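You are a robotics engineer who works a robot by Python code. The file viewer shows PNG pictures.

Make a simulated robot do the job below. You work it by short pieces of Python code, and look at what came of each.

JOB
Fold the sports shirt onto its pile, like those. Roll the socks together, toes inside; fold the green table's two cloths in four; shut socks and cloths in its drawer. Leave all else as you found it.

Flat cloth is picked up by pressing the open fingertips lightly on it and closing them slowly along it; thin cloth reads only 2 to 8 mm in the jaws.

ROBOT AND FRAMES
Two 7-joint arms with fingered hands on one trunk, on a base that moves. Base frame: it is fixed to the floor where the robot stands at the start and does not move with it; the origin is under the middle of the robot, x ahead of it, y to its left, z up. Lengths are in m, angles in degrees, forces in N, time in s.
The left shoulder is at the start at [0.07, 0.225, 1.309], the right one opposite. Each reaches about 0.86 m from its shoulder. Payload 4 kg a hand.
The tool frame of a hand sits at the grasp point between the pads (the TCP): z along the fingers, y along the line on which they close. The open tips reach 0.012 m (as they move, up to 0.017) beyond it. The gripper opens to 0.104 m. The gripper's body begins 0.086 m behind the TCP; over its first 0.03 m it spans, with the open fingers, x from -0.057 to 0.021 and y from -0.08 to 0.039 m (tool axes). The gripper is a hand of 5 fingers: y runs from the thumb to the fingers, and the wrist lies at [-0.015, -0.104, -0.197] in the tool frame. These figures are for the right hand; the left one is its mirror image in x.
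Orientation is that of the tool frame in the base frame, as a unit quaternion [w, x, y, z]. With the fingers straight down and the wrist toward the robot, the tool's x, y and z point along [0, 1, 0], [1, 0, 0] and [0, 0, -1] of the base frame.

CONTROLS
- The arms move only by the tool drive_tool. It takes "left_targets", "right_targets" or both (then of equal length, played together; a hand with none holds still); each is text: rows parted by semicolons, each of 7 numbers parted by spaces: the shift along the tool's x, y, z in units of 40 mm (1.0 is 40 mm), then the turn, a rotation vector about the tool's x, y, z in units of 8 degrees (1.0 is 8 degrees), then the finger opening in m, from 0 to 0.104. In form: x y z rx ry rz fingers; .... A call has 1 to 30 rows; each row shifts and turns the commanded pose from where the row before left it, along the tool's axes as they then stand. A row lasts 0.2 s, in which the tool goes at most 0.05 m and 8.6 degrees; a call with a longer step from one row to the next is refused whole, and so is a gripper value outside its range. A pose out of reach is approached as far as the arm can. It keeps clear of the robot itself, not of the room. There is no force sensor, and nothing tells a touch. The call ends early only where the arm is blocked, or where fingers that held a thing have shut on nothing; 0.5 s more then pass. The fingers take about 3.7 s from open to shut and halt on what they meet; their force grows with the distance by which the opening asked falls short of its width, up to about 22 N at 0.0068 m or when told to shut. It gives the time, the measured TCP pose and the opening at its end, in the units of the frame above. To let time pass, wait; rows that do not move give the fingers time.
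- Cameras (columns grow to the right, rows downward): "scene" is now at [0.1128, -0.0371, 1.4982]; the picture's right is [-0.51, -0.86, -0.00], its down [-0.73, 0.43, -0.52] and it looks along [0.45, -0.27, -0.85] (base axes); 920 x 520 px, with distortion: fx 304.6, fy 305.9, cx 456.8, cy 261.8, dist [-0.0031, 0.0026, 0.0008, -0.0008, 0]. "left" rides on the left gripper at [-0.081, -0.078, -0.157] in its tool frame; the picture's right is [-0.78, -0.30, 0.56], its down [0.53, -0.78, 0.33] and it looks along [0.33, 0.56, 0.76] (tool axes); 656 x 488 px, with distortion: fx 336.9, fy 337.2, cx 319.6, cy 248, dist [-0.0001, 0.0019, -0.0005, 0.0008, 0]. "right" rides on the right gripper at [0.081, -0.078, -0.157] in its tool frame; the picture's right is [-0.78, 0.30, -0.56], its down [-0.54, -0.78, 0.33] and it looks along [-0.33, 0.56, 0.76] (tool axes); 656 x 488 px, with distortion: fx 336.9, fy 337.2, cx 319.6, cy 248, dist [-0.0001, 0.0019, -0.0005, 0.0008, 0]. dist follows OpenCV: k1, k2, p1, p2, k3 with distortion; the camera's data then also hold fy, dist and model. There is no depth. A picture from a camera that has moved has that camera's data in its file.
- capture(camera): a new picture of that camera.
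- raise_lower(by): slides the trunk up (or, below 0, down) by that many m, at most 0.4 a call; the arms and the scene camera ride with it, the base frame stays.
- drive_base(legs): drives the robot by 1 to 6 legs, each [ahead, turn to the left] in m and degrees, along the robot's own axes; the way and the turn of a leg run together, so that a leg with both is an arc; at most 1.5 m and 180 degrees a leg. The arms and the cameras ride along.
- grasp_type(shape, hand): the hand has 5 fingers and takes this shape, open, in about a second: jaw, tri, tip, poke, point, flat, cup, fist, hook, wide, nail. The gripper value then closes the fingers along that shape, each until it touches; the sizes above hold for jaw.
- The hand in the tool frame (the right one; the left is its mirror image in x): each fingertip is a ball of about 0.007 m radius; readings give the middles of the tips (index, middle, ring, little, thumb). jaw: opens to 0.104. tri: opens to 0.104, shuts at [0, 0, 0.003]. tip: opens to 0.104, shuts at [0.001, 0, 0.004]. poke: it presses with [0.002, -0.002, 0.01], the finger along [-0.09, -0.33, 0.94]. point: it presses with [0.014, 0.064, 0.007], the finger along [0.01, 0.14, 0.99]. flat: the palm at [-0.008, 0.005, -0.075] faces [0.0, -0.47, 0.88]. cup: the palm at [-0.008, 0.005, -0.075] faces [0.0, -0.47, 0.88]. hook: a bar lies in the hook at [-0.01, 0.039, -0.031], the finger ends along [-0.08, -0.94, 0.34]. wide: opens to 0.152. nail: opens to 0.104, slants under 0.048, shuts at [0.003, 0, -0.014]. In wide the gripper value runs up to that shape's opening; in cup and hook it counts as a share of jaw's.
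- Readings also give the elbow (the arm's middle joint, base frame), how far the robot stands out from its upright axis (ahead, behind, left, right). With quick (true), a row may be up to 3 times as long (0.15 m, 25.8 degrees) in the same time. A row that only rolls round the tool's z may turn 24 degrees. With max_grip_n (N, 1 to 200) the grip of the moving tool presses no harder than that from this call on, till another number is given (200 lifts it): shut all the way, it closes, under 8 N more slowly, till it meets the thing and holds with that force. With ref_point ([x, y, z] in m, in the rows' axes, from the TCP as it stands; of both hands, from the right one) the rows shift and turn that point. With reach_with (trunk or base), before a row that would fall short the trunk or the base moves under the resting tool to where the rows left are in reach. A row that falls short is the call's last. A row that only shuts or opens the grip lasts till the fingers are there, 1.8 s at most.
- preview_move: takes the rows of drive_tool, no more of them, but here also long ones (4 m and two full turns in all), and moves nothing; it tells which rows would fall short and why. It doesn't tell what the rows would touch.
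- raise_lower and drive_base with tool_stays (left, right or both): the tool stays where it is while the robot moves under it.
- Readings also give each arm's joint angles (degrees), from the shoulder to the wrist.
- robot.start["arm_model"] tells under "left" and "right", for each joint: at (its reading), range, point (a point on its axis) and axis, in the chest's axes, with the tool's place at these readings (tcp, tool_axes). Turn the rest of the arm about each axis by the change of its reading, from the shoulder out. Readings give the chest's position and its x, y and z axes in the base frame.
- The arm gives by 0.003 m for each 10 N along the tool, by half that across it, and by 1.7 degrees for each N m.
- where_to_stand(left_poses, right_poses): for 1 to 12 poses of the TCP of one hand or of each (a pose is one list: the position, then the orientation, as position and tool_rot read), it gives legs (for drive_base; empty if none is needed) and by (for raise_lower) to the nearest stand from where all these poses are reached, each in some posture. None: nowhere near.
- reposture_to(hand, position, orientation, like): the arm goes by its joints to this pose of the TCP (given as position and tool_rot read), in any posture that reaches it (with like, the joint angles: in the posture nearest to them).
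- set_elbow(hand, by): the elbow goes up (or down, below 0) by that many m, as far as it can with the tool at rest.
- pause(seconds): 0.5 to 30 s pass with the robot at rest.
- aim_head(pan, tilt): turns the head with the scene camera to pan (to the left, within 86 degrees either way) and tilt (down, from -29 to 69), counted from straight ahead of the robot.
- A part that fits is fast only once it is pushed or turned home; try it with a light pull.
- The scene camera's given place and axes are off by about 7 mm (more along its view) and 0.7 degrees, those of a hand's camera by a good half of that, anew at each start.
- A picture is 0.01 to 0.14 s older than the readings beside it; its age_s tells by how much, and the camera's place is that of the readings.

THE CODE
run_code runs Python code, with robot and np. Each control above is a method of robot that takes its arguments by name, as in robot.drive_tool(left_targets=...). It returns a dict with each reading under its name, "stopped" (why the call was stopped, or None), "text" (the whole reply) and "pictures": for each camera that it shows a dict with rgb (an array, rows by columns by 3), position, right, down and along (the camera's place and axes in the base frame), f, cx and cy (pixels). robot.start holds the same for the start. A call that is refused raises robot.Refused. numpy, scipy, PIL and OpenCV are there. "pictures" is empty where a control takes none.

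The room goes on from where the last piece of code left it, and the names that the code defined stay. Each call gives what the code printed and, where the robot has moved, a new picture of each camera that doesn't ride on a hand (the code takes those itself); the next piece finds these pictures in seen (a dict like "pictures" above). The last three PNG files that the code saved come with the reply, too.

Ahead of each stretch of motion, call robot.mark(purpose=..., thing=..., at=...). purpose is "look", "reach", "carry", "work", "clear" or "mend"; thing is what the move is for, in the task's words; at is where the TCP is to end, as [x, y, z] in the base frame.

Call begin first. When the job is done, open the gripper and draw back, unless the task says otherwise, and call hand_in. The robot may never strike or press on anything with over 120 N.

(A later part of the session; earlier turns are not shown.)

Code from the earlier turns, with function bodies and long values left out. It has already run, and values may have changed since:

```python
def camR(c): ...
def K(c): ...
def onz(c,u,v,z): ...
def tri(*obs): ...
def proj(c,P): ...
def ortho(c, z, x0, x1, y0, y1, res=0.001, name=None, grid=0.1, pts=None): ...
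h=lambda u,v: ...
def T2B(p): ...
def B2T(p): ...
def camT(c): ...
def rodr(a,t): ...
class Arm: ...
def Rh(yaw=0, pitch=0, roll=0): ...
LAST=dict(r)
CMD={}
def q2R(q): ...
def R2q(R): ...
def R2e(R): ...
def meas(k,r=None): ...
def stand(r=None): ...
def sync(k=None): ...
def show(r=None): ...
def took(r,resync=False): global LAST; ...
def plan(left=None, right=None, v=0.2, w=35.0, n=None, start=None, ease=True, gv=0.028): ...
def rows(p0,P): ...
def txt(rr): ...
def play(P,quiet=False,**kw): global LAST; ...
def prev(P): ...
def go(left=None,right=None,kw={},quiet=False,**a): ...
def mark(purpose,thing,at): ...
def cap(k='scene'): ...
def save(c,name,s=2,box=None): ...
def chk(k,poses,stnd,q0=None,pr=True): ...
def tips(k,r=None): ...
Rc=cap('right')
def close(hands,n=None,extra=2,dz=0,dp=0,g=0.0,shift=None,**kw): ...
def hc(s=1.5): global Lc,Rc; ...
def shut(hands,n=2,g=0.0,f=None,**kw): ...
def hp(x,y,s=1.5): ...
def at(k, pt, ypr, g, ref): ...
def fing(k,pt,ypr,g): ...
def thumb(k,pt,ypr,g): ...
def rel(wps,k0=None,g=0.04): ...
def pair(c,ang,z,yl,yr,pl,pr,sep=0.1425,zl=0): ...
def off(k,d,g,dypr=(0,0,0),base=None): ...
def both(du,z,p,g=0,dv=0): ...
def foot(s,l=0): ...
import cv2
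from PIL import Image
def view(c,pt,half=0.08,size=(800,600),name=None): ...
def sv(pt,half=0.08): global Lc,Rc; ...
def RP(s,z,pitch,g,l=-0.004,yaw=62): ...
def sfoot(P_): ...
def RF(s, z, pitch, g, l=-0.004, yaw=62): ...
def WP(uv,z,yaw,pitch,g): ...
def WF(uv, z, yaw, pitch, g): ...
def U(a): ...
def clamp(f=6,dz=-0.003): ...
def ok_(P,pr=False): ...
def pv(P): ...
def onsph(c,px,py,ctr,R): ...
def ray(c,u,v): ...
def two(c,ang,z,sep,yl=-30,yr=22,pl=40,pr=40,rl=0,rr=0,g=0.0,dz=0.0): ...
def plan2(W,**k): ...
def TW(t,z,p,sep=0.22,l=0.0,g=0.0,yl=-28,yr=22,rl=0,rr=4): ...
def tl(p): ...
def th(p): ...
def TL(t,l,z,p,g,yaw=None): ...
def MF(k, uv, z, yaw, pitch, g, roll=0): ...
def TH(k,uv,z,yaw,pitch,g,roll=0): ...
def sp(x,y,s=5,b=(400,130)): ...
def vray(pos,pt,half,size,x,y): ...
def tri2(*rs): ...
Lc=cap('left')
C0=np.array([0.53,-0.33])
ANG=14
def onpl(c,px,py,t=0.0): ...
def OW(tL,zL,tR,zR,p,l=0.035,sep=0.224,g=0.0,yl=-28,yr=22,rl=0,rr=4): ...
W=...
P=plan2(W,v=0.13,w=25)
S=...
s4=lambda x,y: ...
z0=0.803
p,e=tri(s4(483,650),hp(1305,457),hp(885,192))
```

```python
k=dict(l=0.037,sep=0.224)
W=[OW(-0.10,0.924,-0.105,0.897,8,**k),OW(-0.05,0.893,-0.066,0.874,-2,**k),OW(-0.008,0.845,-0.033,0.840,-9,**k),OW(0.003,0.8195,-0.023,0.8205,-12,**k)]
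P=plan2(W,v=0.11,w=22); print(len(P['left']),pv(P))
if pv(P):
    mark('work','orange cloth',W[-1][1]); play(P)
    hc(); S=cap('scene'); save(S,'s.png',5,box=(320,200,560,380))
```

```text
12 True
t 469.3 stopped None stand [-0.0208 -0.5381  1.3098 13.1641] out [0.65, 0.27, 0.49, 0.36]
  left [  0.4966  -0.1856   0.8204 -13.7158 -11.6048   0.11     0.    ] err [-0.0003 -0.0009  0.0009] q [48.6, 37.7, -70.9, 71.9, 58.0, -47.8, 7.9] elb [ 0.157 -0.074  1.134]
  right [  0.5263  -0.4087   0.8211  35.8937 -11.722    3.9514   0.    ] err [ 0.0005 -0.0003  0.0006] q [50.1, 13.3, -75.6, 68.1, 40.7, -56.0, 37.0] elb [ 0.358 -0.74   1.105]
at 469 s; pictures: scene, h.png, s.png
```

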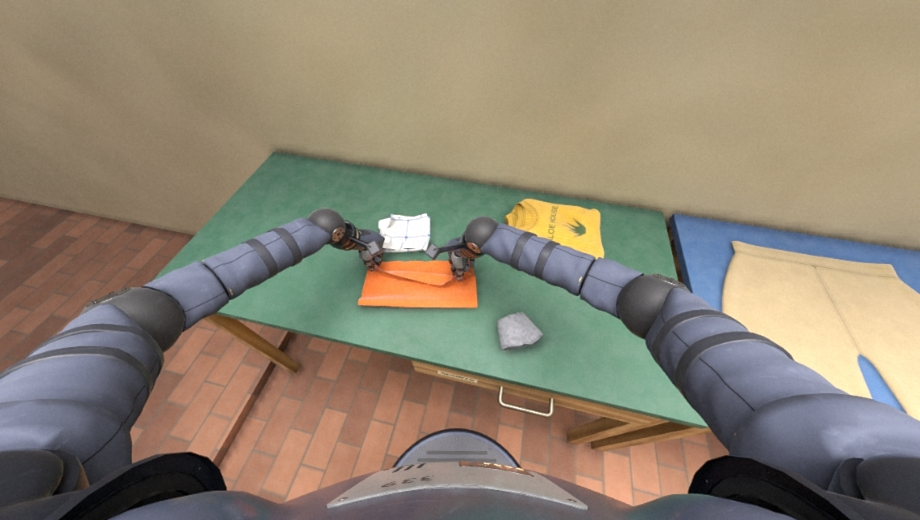

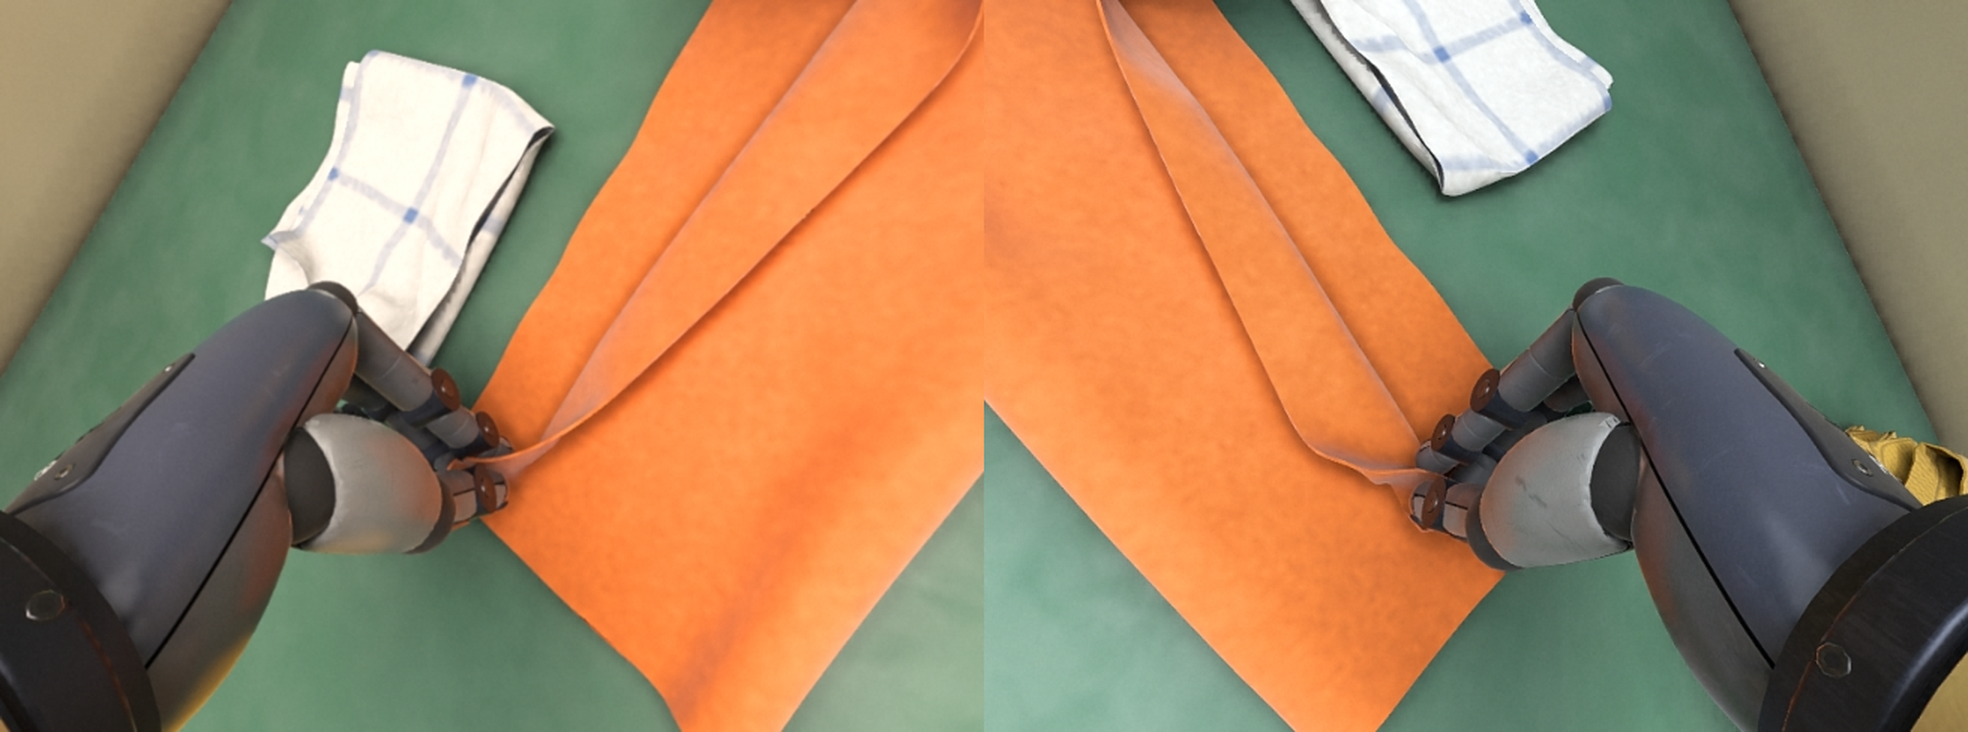

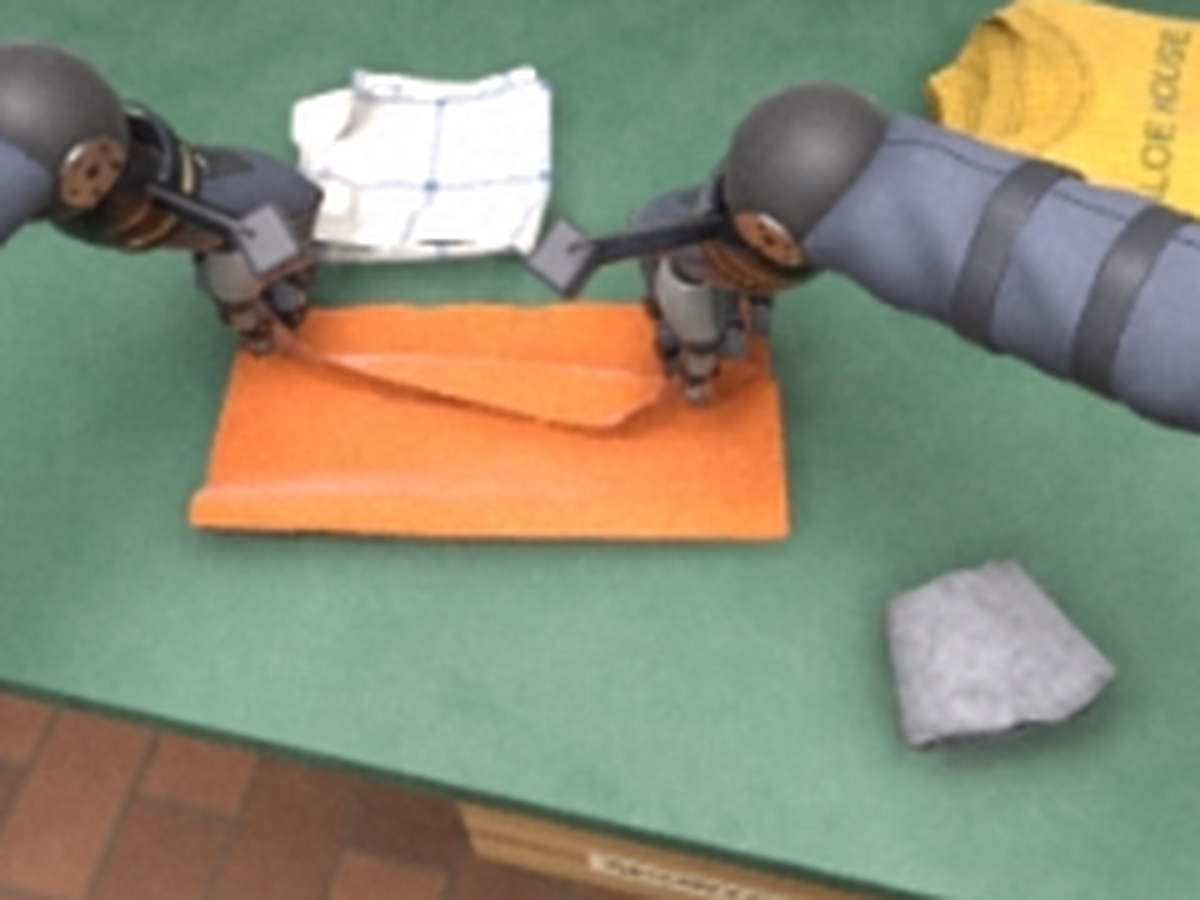

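```python
def orthoT(c,z,t0,t1,l0,l1,res=0.0004,grid=0.02):
    H=int(round((t1-t0)/res));W=int(round((l1-l0)/res))
    ts=t1-(np.arange(H)+.5)*res;ls=l1-(np.arange(W)+.5)*res
    T_,L_=np.meshgrid(ts,ls,indexing='ij')
    XY=C0[None]+T_.ravel()[:,None]*U(ANG)+L_.ravel()[:,None]*U(ANG+90)
    uv=proj(c,np.c_[XY,np.full(len(XY),z)]).reshape(H,W,2).astype(np.float32)
    o=cv2.remap(c['rgb'],uv[...,0],uv[...,1],cv2.INTER_CUBIC); ov=o.copy()
    gs=lambda a,b:np.arange(np.ceil(a/grid-1e-6),np.floor(b/grid+1e-6)+1)*grid
    for g in gs(t0,t1): r=int((t1-g)/res);cv2.line(ov,(0,r),(W,r),(255,255,255),1)
    for g in gs(l0,l1): r=int((l1-g)/res);cv2.line(ov,(r,0),(r,H),(255,255,255),1)
    o=cv2.addWeighted(o,0.75,ov,0.25,0)
    for g in gs(t0,t1): cv2.putText(o,'%.2f'%g,(2,int((t1-g)/res)-2),0,0.4,(0,0,0),1,cv2.LINE_AA)
    for g in gs(l0,l1): cv2.putText(o,'%.2f'%g,(int((l1-g)/res)+2,12),0,0.4,(0,0,0),1,cv2.LINE_AA)
    return o
def om(cams,z=0.807,box=(-0.15,0.07,-0.15,0.21),res=0.0004,name='o.png',hs=False):
    Image.fromarray((np.hstack if hs else np.vstack)([orthoT(c,z,*box,res=res) for c in cams])).save(name)
om([Lc,Rc],res=0.0003)
```

```text
at 469 s; pictures: o.png
```

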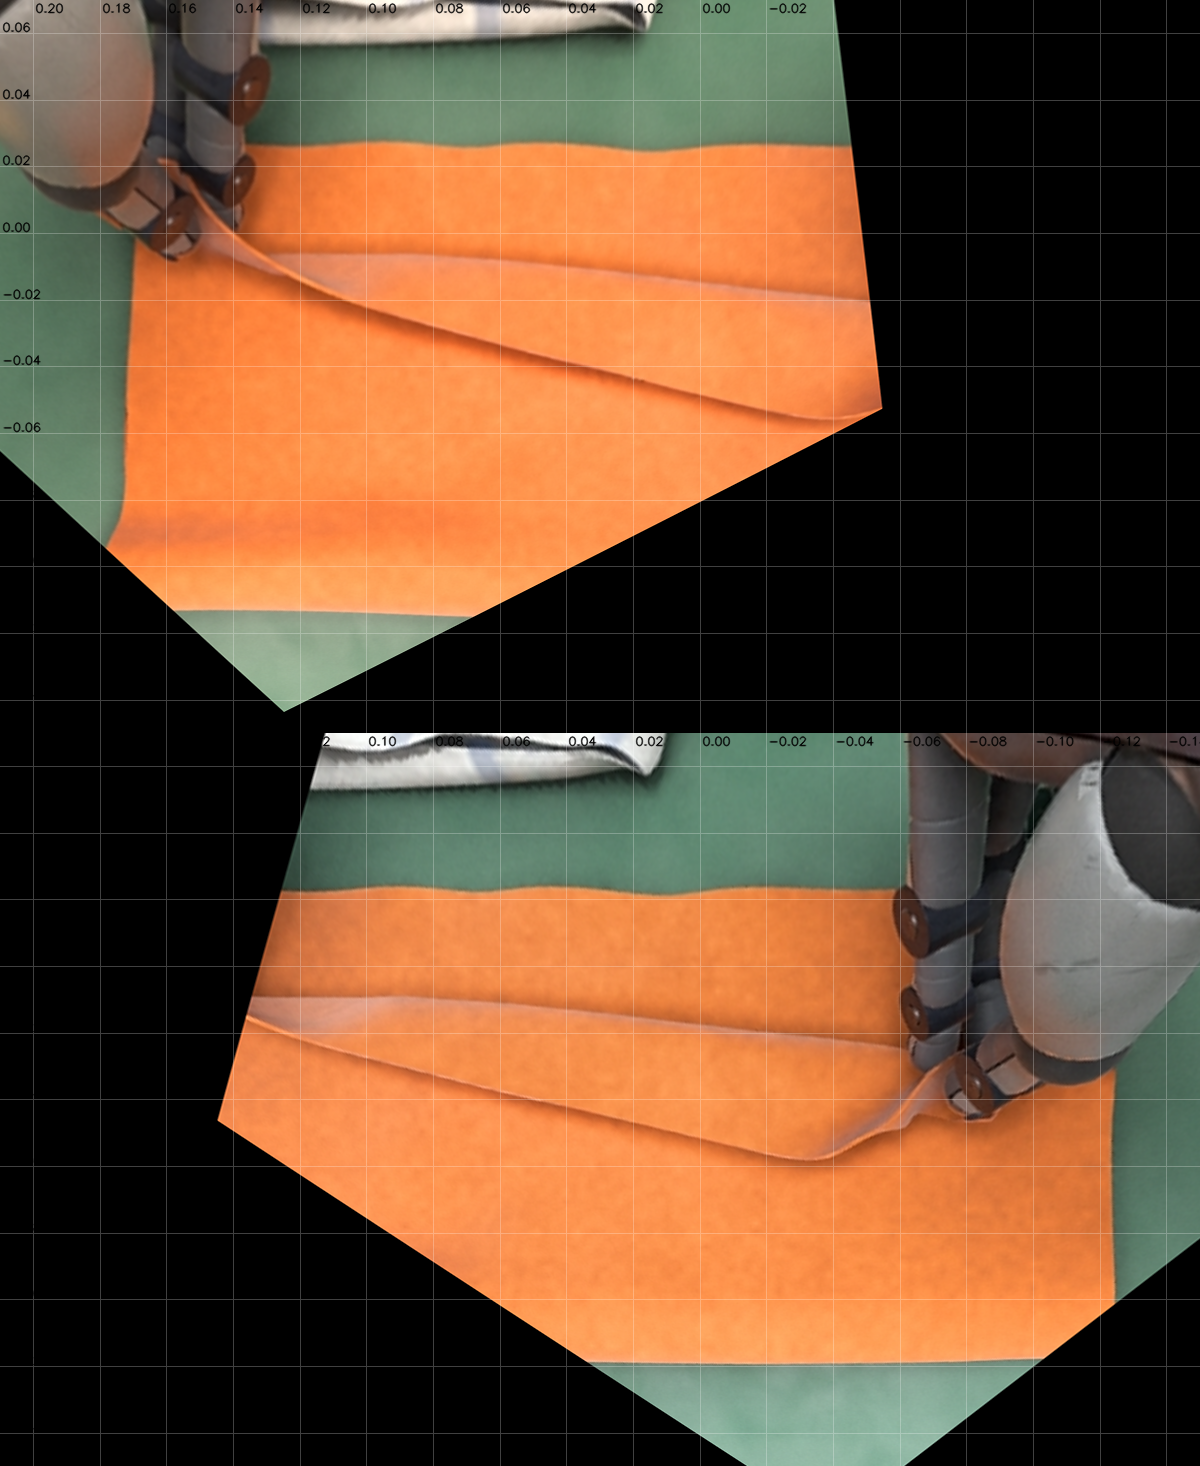

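```python
k=dict(l=0.037,sep=0.224)
W=[OW(0.007,0.8235,-0.019,0.8245,-12,g=0.022,**k),OW(0.006,0.845,-0.02,0.848,-10,g=0.032,**k),OW(-0.02,0.865,-0.05,0.87,-6,g=0.045,**k)]
P=plan2(W,v=0.09,w=22); print(len(P['left']),pv(P))
mark('clear','orange cloth',W[-1][1]); play(P)
hc(); S=cap('scene'); save(S,'s.png',5,box=(320,200,560,380)); om([Lc,Rc],res=0.00035)
```

```text
11 True
t 472.4 stopped None stand [-0.0208 -0.538   1.3093 13.1641] out [0.63, 0.27, 0.53, 0.4]
  left [  0.4742  -0.1911   0.8659 -13.9009  -5.9969  -0.0732   0.0448] err [-0.0004 -0.0008  0.0009] q [47.4, 46.9, -70.0, 88.1, 53.7, -46.8, 16.5] elb [ 0.121 -0.04   1.153]
  right [ 0.4991 -0.4153  0.8699 35.752  -6.2666  4.0051  0.044 ] err [-0.0005 -0.0004 -0.0001] q [49.5, 20.8, -75.6, 87.1, 33.6, -61.0, 47.1] elb [ 0.358 -0.782  1.108]
at 472 s; pictures: scene, h.png, s.png, o.png
```

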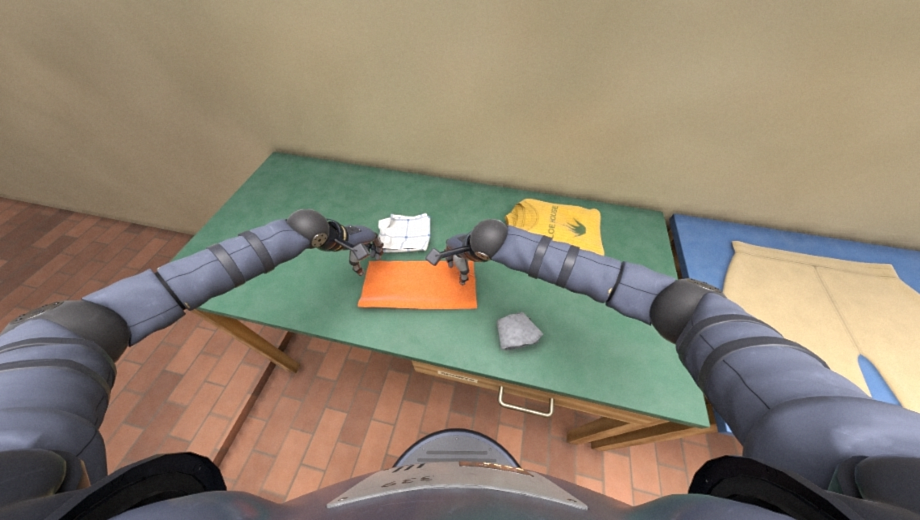

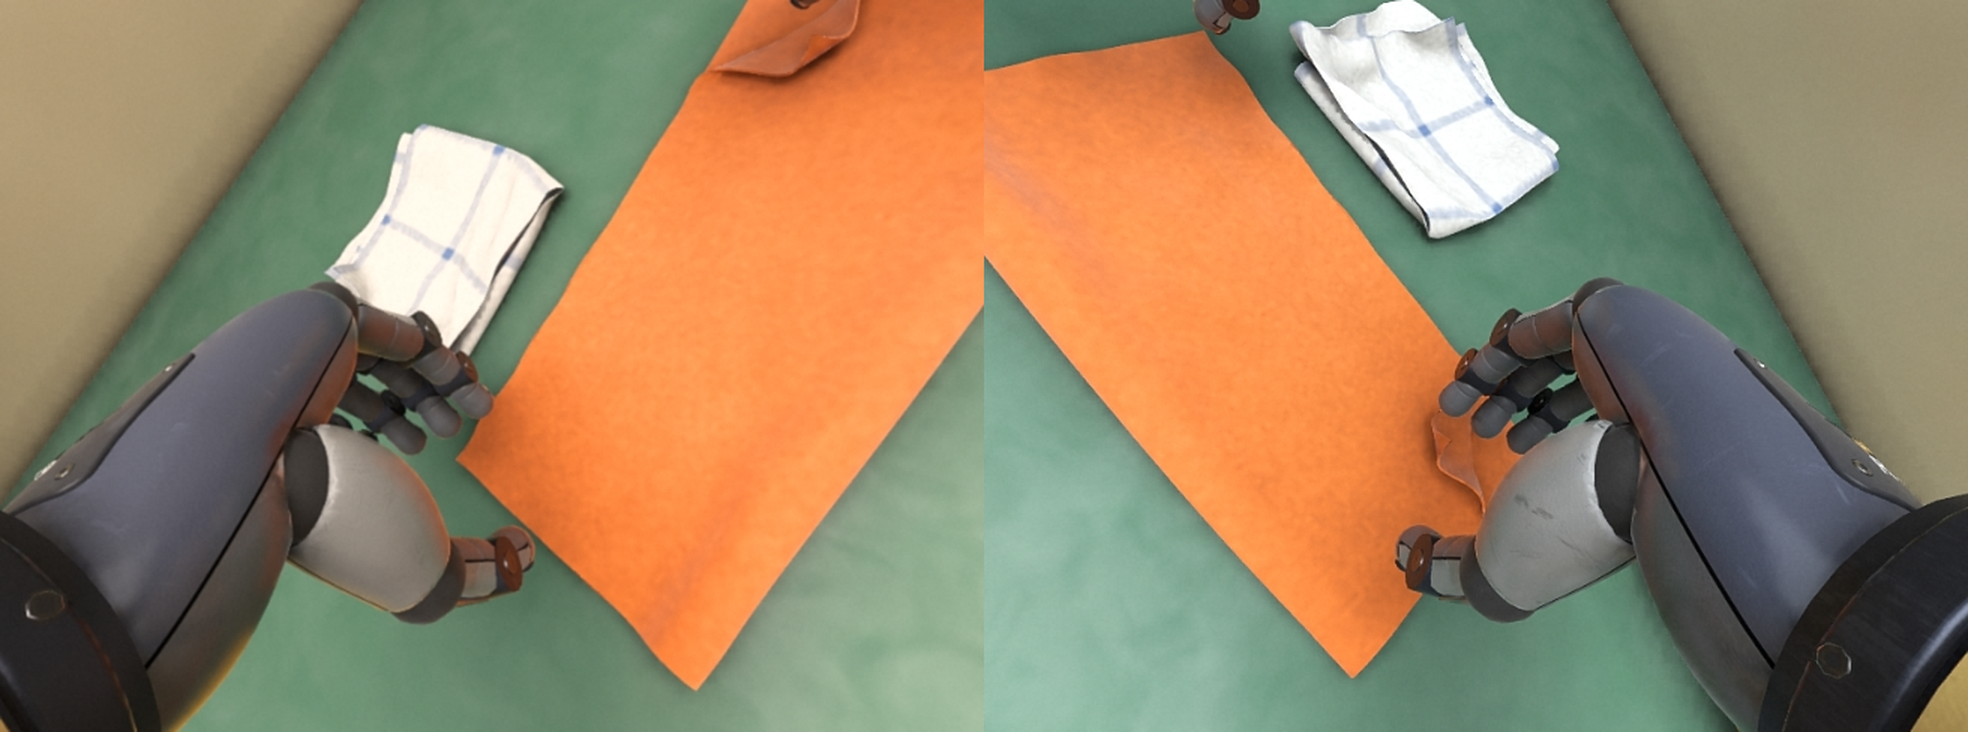

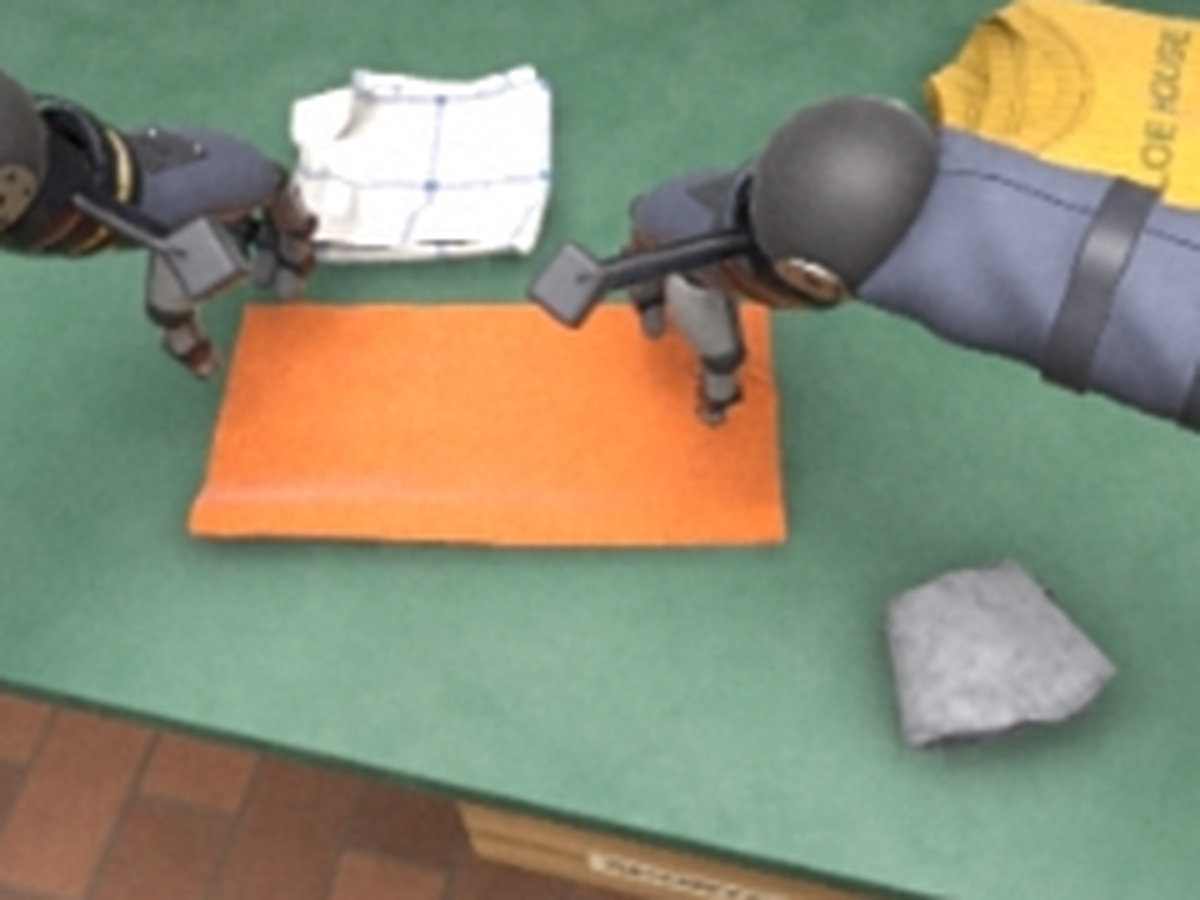

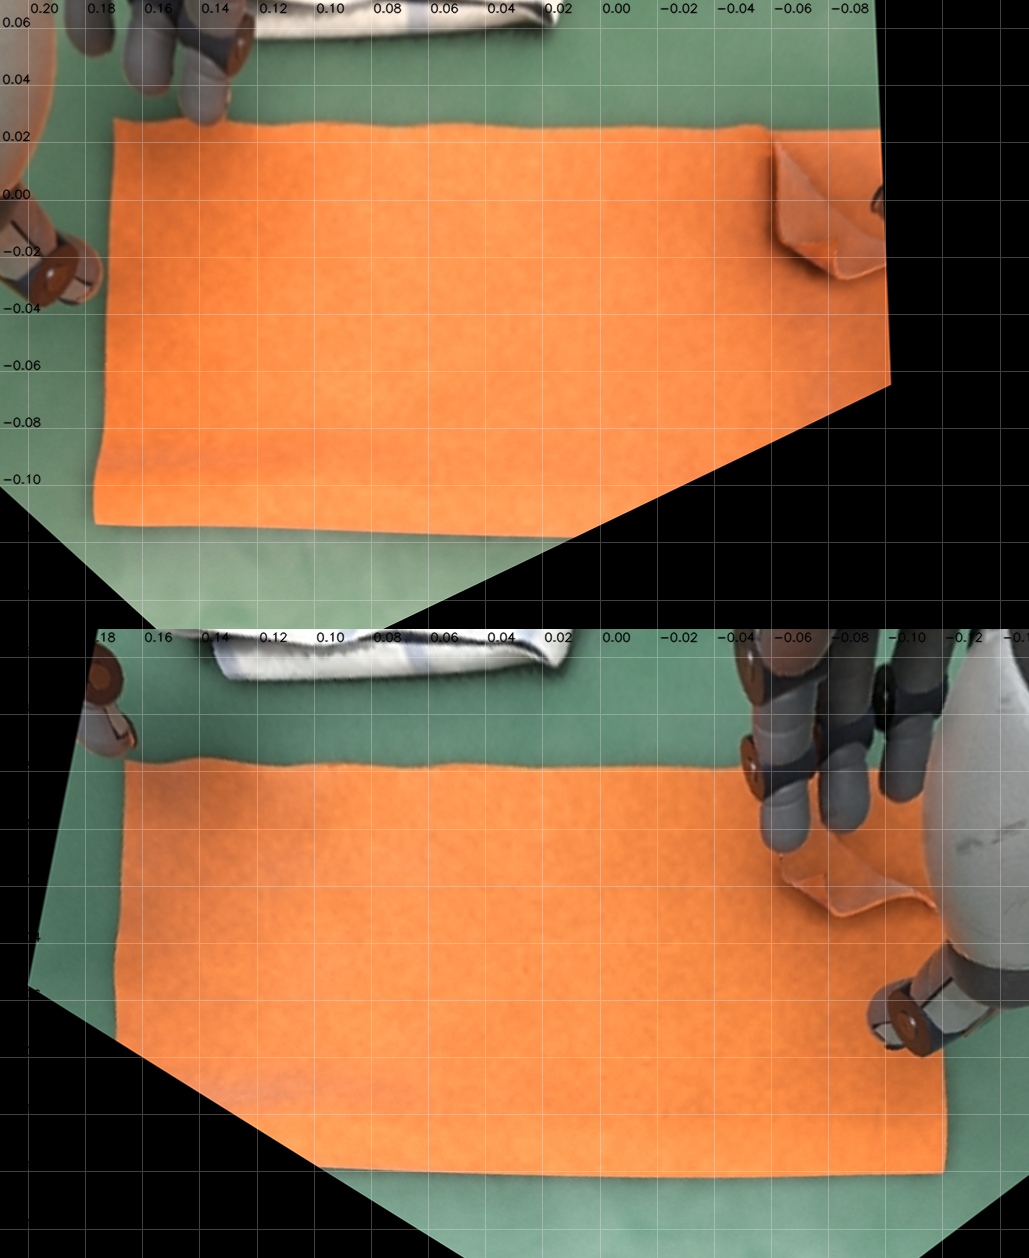

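```python
Q=lambda t,l: C0+t*U(ANG)+l*U(ANG+90)
n_=np.array([0.77,-0.64]); m0=np.array([-0.025,-0.078])
RM=lambda s,z,p=-10,g=0.06: MF('right',Q(*(m0+s*n_)),z,ANG-40,p,g)
Lp=TH('left',Q(-0.05,0.175),0.8085,ANG-90,5,0.042); print(np.round(Lp,4),tl(Lp))
Lup=list(Lp); Lup[2]+=0.03
Lmid=[*Q(-0.035,0.152),0.868,-48,0,0,0.043]
Lpre=list(Lp); Lpre[2]+=0.012
Rmid=[*Q(-0.07,-0.052),0.865,5,-8,2,0.055]
Wl=[Lmid,Lup,Lpre]; Wr=[Rmid,RM(-0.034,0.842),RM(-0.032,0.826)]
chk('left',Wl+[Lp],stand()); chk('right',Wr+[RM(0.055,0.815)],stand())
P=plan(left=Wl,right=Wr,v=0.12,w=38); print(len(P['left']),pv(P))
if pv(P):
    mark('reach','orange cloth',Wr[-1]); play(P)
    hc(); om([Lc,Rc],res=0.00035)
    print(tips('left'),[tl(p) for p in tips('left')]); print([tl(p) for p in tips('right')],tips('right')[:,2])
```

```text
[  0.4461  -0.2001   0.814  -76.       5.       0.       0.042 ] [-0.05    0.1464]
left [  0.4593  -0.191    0.868  -48.       0.       0.    ] err 0.000 0.0 d 0.513 [ 44.  48. -64.  81.  88. -47. -45.] elb [ 0.11 -0.04  1.15]
left [  0.4461  -0.2001   0.844  -76.       5.       0.    ] err 0.000 0.0 d 0.563 [ 41.  38. -52.  64.  99. -68. -85.] elb [ 0.13 -0.07  1.11]
left [  0.4461  -0.2001   0.826  -76.       5.       0.    ] err 0.000 0.0 d 0.572 [ 38.  35. -47.  61.  95. -70. -88.] elb [ 0.13 -0.09  1.1 ]
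left [  0.4461  -0.2001   0.814  -76.       5.       0.    ] err 0.000 0.0 d 0.578 [ 37.  33. -45.  58.  93. -70. -90.] elb [ 0.13 -0.1   1.09]
right [ 0.4747 -0.3974  0.865   5.     -8.      2.    ] err 0.000 0.0 d 0.496 [ 46.  11. -75.  86.  19. -82.  79.] elb [ 0.34 -0.73  1.09]
right [  0.4666  -0.3714   0.8524 -26.     -10.       0.    ] err 0.000 0.0 d 0.547 [ 48.  -2. -76.  70.  19. -95. 106.] elb [ 0.33 -0.66  1.09]
right [  0.4684  -0.3723   0.8364 -26.     -10.       0.    ] err 0.000 0.0 d 0.554 [ 48.  -2. -78.  68.  21. -92. 107.] elb [ 0.33 -0.66  1.09]
right [  0.5469  -0.4101   0.8254 -26.     -10.       0.    ] err 0.000 0.0 d 0.582 [ 51.   1. -75.  57.  23. -82.  98.] elb [ 0.35 -0.67  1.11]
13 True
t 475.5 stopped None stand [-0.0206 -0.538   1.3094 13.1641] out [0.59, 0.27, 0.5, 0.31]
  left [  0.4456  -0.2004   0.8266 -75.7768   5.1189   0.0609   0.0431] err [-0.0005 -0.0003  0.0006] q [45.2, 39.5, -64.0, 61.5, 108.0, -62.0, -89.4] elb [ 0.141 -0.067  1.128]
  right [  0.4682  -0.3722   0.8368 -25.9456 -10.0196  -0.0109   0.0589] err [-0.0002  0.      0.0004] q [45.6, -2.3, -74.4, 67.7, 16.8, -93.2, 104.3] elb [ 0.324 -0.655  1.083]
[[ 0.4469 -0.2302  0.8251]
 [ 0.4635 -0.2266  0.8252]
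 [ 0.4794 -0.2211  0.8295]
 [ 0.4945 -0.2188  0.8416]
 [ 0.438  -0.1727  0.8214]] [array([-0.0565,  0.117 ]), array([-0.0395,  0.1164]), array([-0.0227,  0.1179]), array([-0.0075,  0.1165]), array([-0.0512,  0.1749])]
[array([-0.0384, -0.0441]), array([-0.0502, -0.0571]), array([-0.0609, -0.0705]), array([-0.0659, -0.0857]), array([-0.0989, -0.0024])] [0.8265 0.8264 0.8304 0.8415 0.8403]
at 475 s; pictures: scene, h.png, o.png
```

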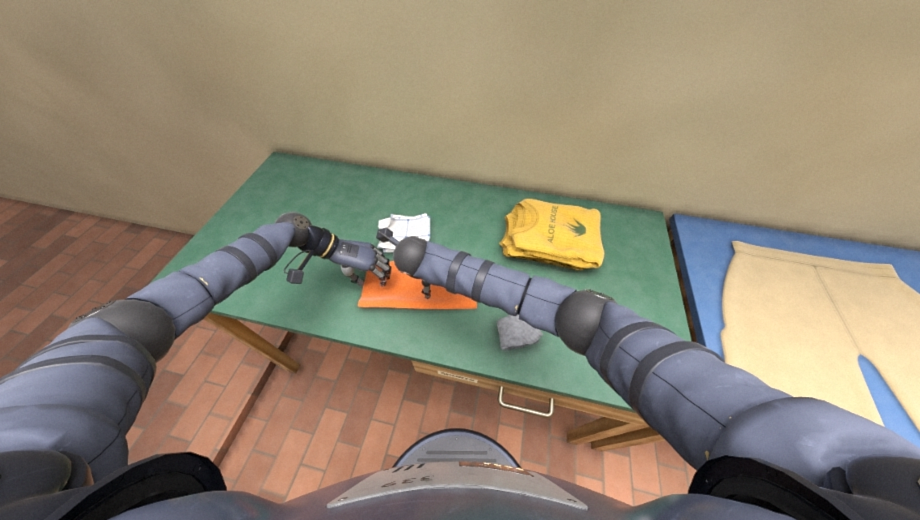

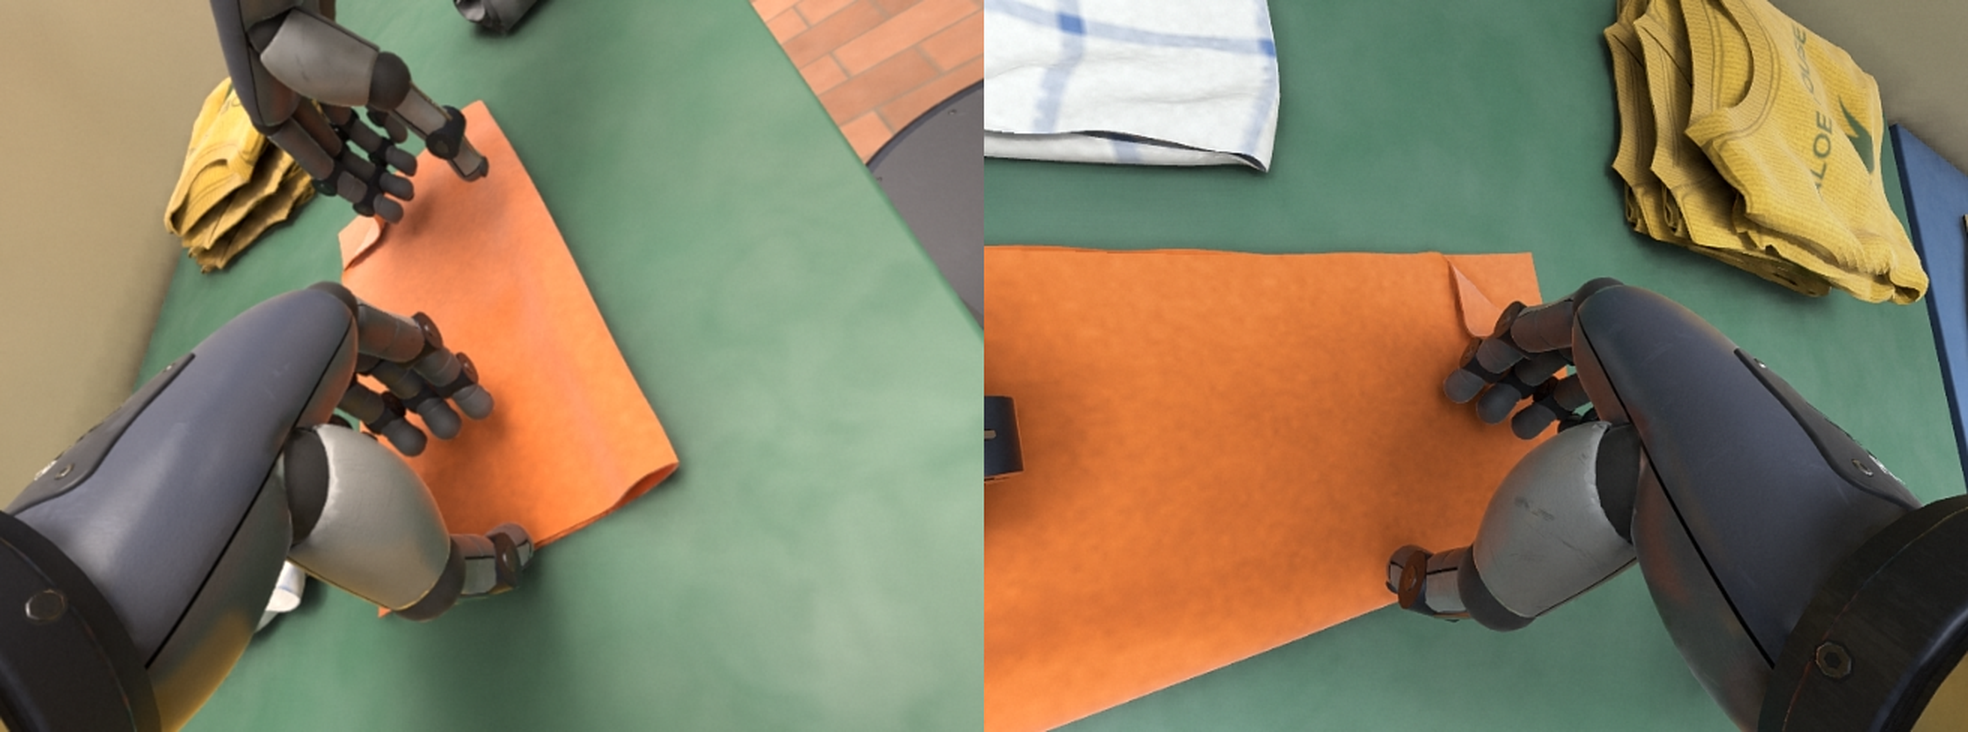

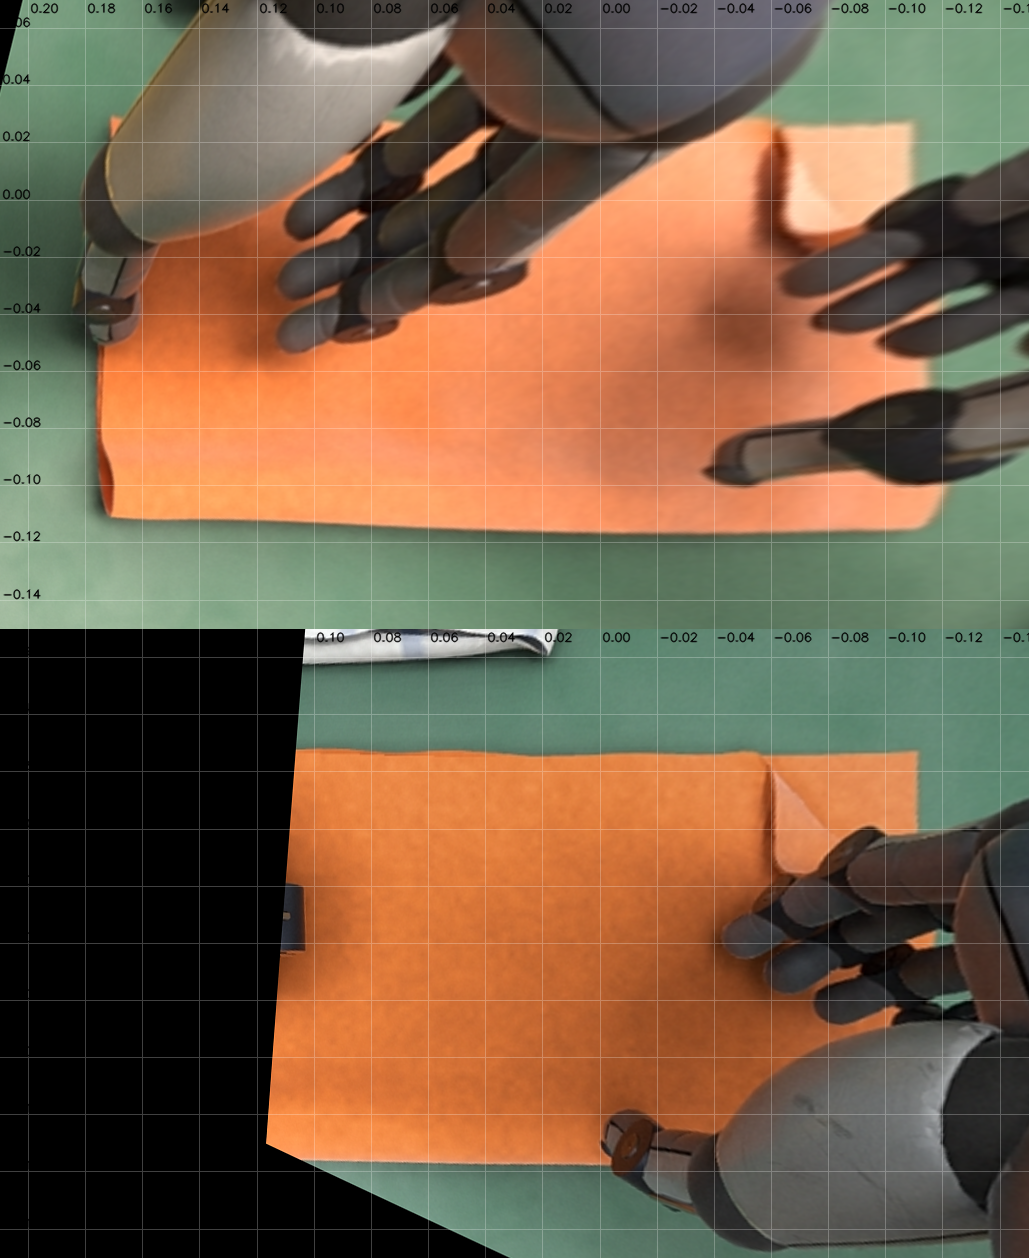

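```python
Lp=TH('left',Q(-0.05,0.180),0.8075,ANG-90,5,0.043); print(np.round(Lp,4))
mark('work','orange cloth',RM(0.058,0.816))
P=plan(left=[Lp]*5,right=[RM(-0.028,0.8172),RM(0.0,0.8165),RM(0.03,0.8160),RM(0.056,0.8160),RM(0.060,0.845)],v=0.06,w=30); print(len(P['left']))
play(P)
hc(); om([Lc,Rc],res=0.00035); print(tips('left'))
```

```text
[  0.445   -0.1957   0.8131 -76.       5.       0.       0.043 ]
13
t 478.4 stopped None stand [-0.0211 -0.5385  1.3094 13.1641] out [0.64, 0.27, 0.49, 0.31]
  left [  0.4446  -0.197    0.8148 -75.7781   5.0083   0.0905   0.0428] err [-0.0004 -0.0013  0.0017] q [44.6, 38.4, -63.8, 58.6, 108.3, -62.1, -91.7] elb [ 0.144 -0.073  1.124]
  right [  0.551   -0.4128   0.8559 -25.9379  -9.9464   0.0781   0.0589] err [-0.0004 -0.0005  0.0005] q [53.1, 2.7, -74.0, 61.8, 24.4, -86.4, 97.5] elb [ 0.358 -0.677  1.116]
[[ 0.4459 -0.2268  0.8132]
 [ 0.4625 -0.2232  0.8133]
 [ 0.4784 -0.2177  0.8176]
 [ 0.4935 -0.2154  0.8297]
 [ 0.437  -0.1693  0.8097]]
at 478 s; pictures: scene, h.png, o.png
```

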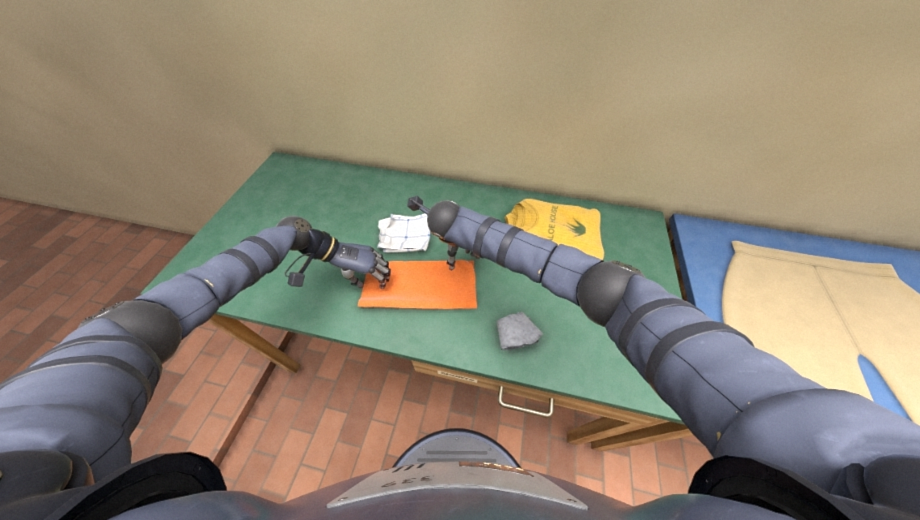

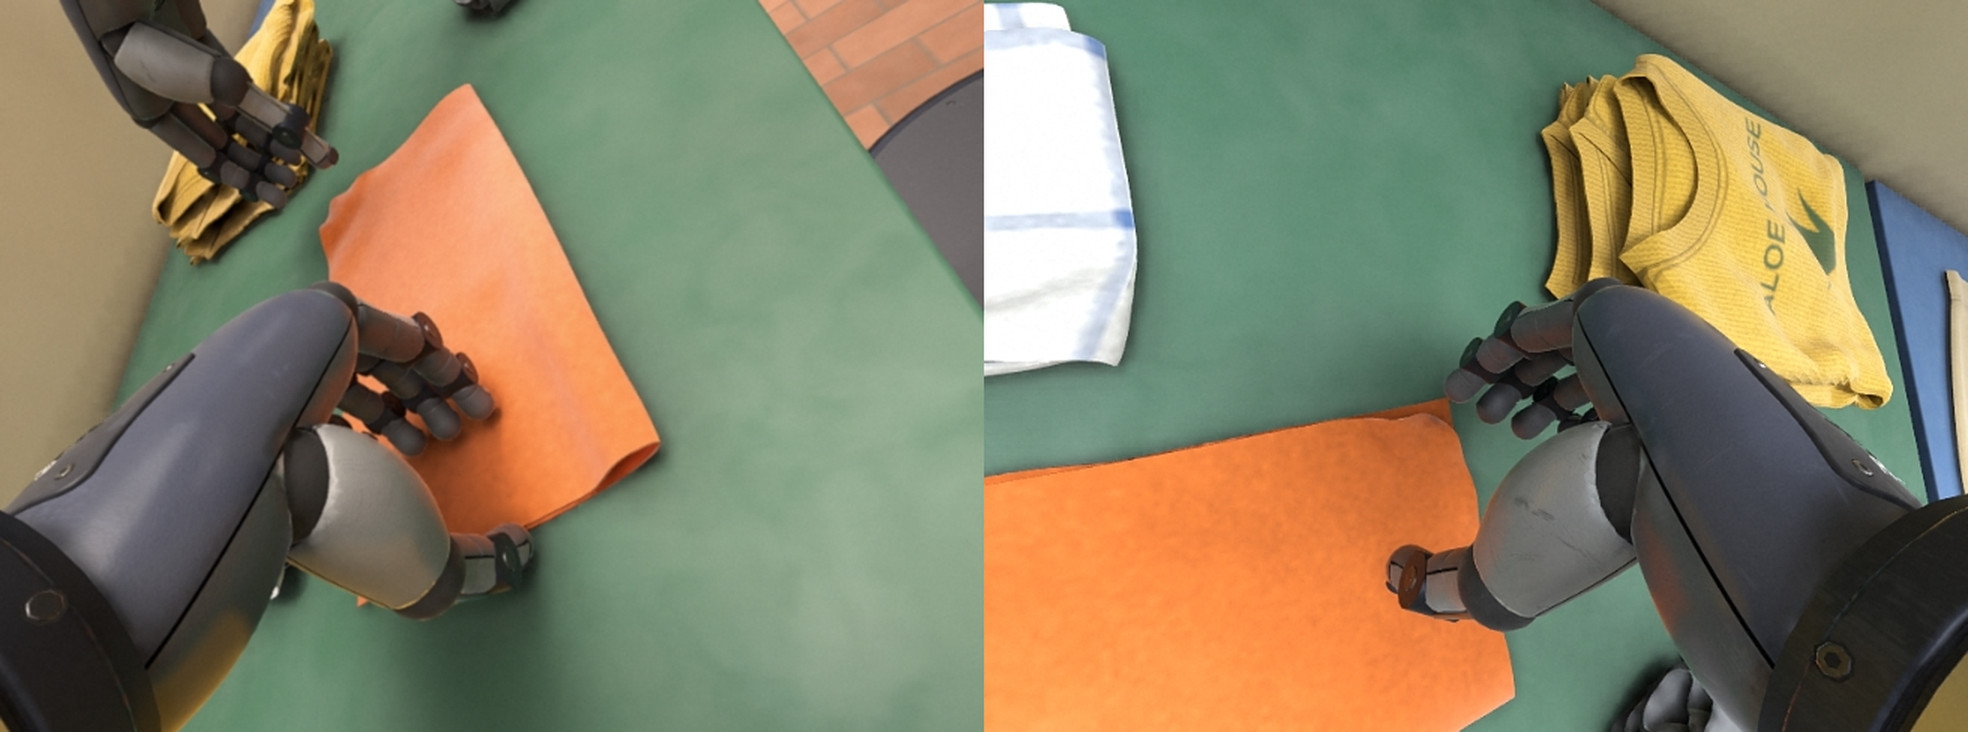

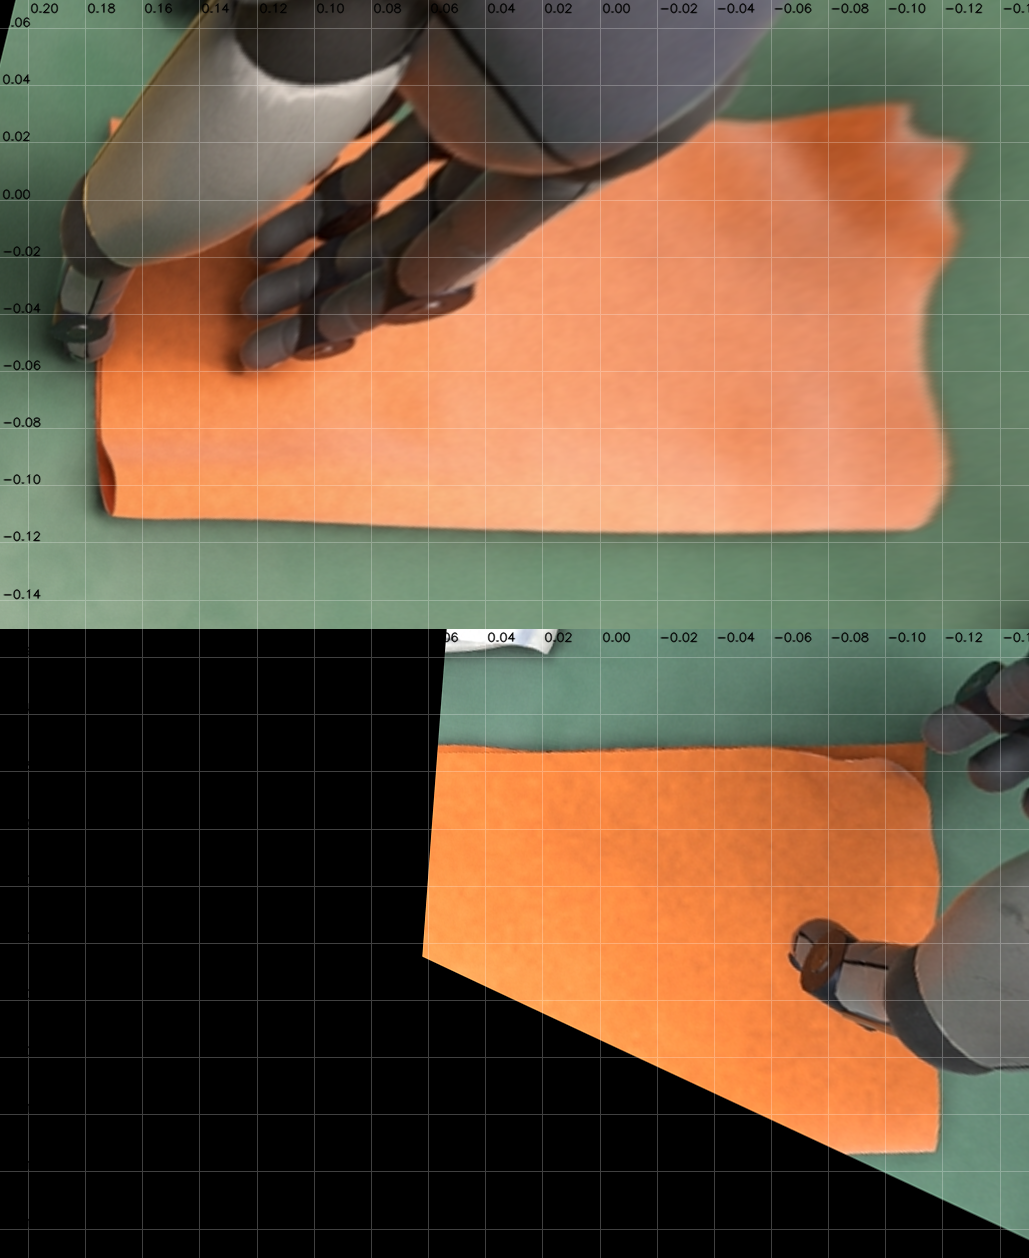

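```python
def sweep_pinch(k,pose,other=None,f=9,extra=0.0,n_press=2):
    # press, then shut in one go while the hand shifts so that the fingers stay where they are
    pose=np.array(pose,float); g=pose[6]; fw=np.r_[U(pose[3]),0]
    rows_=[CMD[k]+(pose-CMD[k])*(i+1)/n_press for i in range(n_press)]
    n=int(np.ceil(g/0.0056))
    for i in range(n):
        p=pose.copy(); p[:3]+=fw*(g/2+extra)*(i+1)/n; p[6]=0; rows_.append(p)
    rows_.append(rows_[-1].copy())
    return np.array(rows_)
Lp=TH('left',Q(-0.05,0.180),0.8068,ANG-90,2,0.043); print(np.round(Lp,4))
PL=sweep_pinch('left',Lp)
Rs=[*Q(-0.05,-0.21),0.94,20,5,0,0.05]
PR=plan(right=[[*Q(-0.015,-0.12),0.895,-15,-5,0,0.055],Rs],n=len(PL))['right']; print(len(PL),len(PR))
P=dict(left=PL,right=PR)
if len(PL)==len(PR) and pv(P):
    mark('reach','orange cloth',PL[-1]); play(P,max_grip_n=9)
    print(LAST['left_fingertips']); hc(); sv(meas('left')[:3],0.08)
```

```text
[  0.445   -0.1959   0.8108 -76.       2.       0.       0.043 ]
11 11
t 481.1 stopped None stand [-0.0214 -0.5385  1.31   13.1641] out [0.6, 0.27, 0.48, 0.51]
  left [  0.4506  -0.2173   0.8141 -75.6961   1.9489   0.1912   0.    ] err [ 0.0003 -0.0005  0.0033] q [46.6, 37.3, -68.0, 61.5, 105.2, -58.8, -85.8] elb [ 0.152 -0.076  1.128]
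  right [ 0.5315 -0.5458  0.941  20.0971  5.2299 -0.1516  0.05  ] err [-0.0008  0.      0.001 ] q [54.8, 43.4, -80.7, 110.7, 21.6, -66.1, 70.0] elb [ 0.351 -0.9    1.167]
[[-0.0059, 0.0025, 0.0043], [0.0108, 0.0014, 0.0038], [0.0274, 0.0006, 0.0011], [0.0434, 0.0012, -0.012], [-0.0003, -0.0119, 0.0043]]
at 482 s; pictures: scene, h.png, v.png
```

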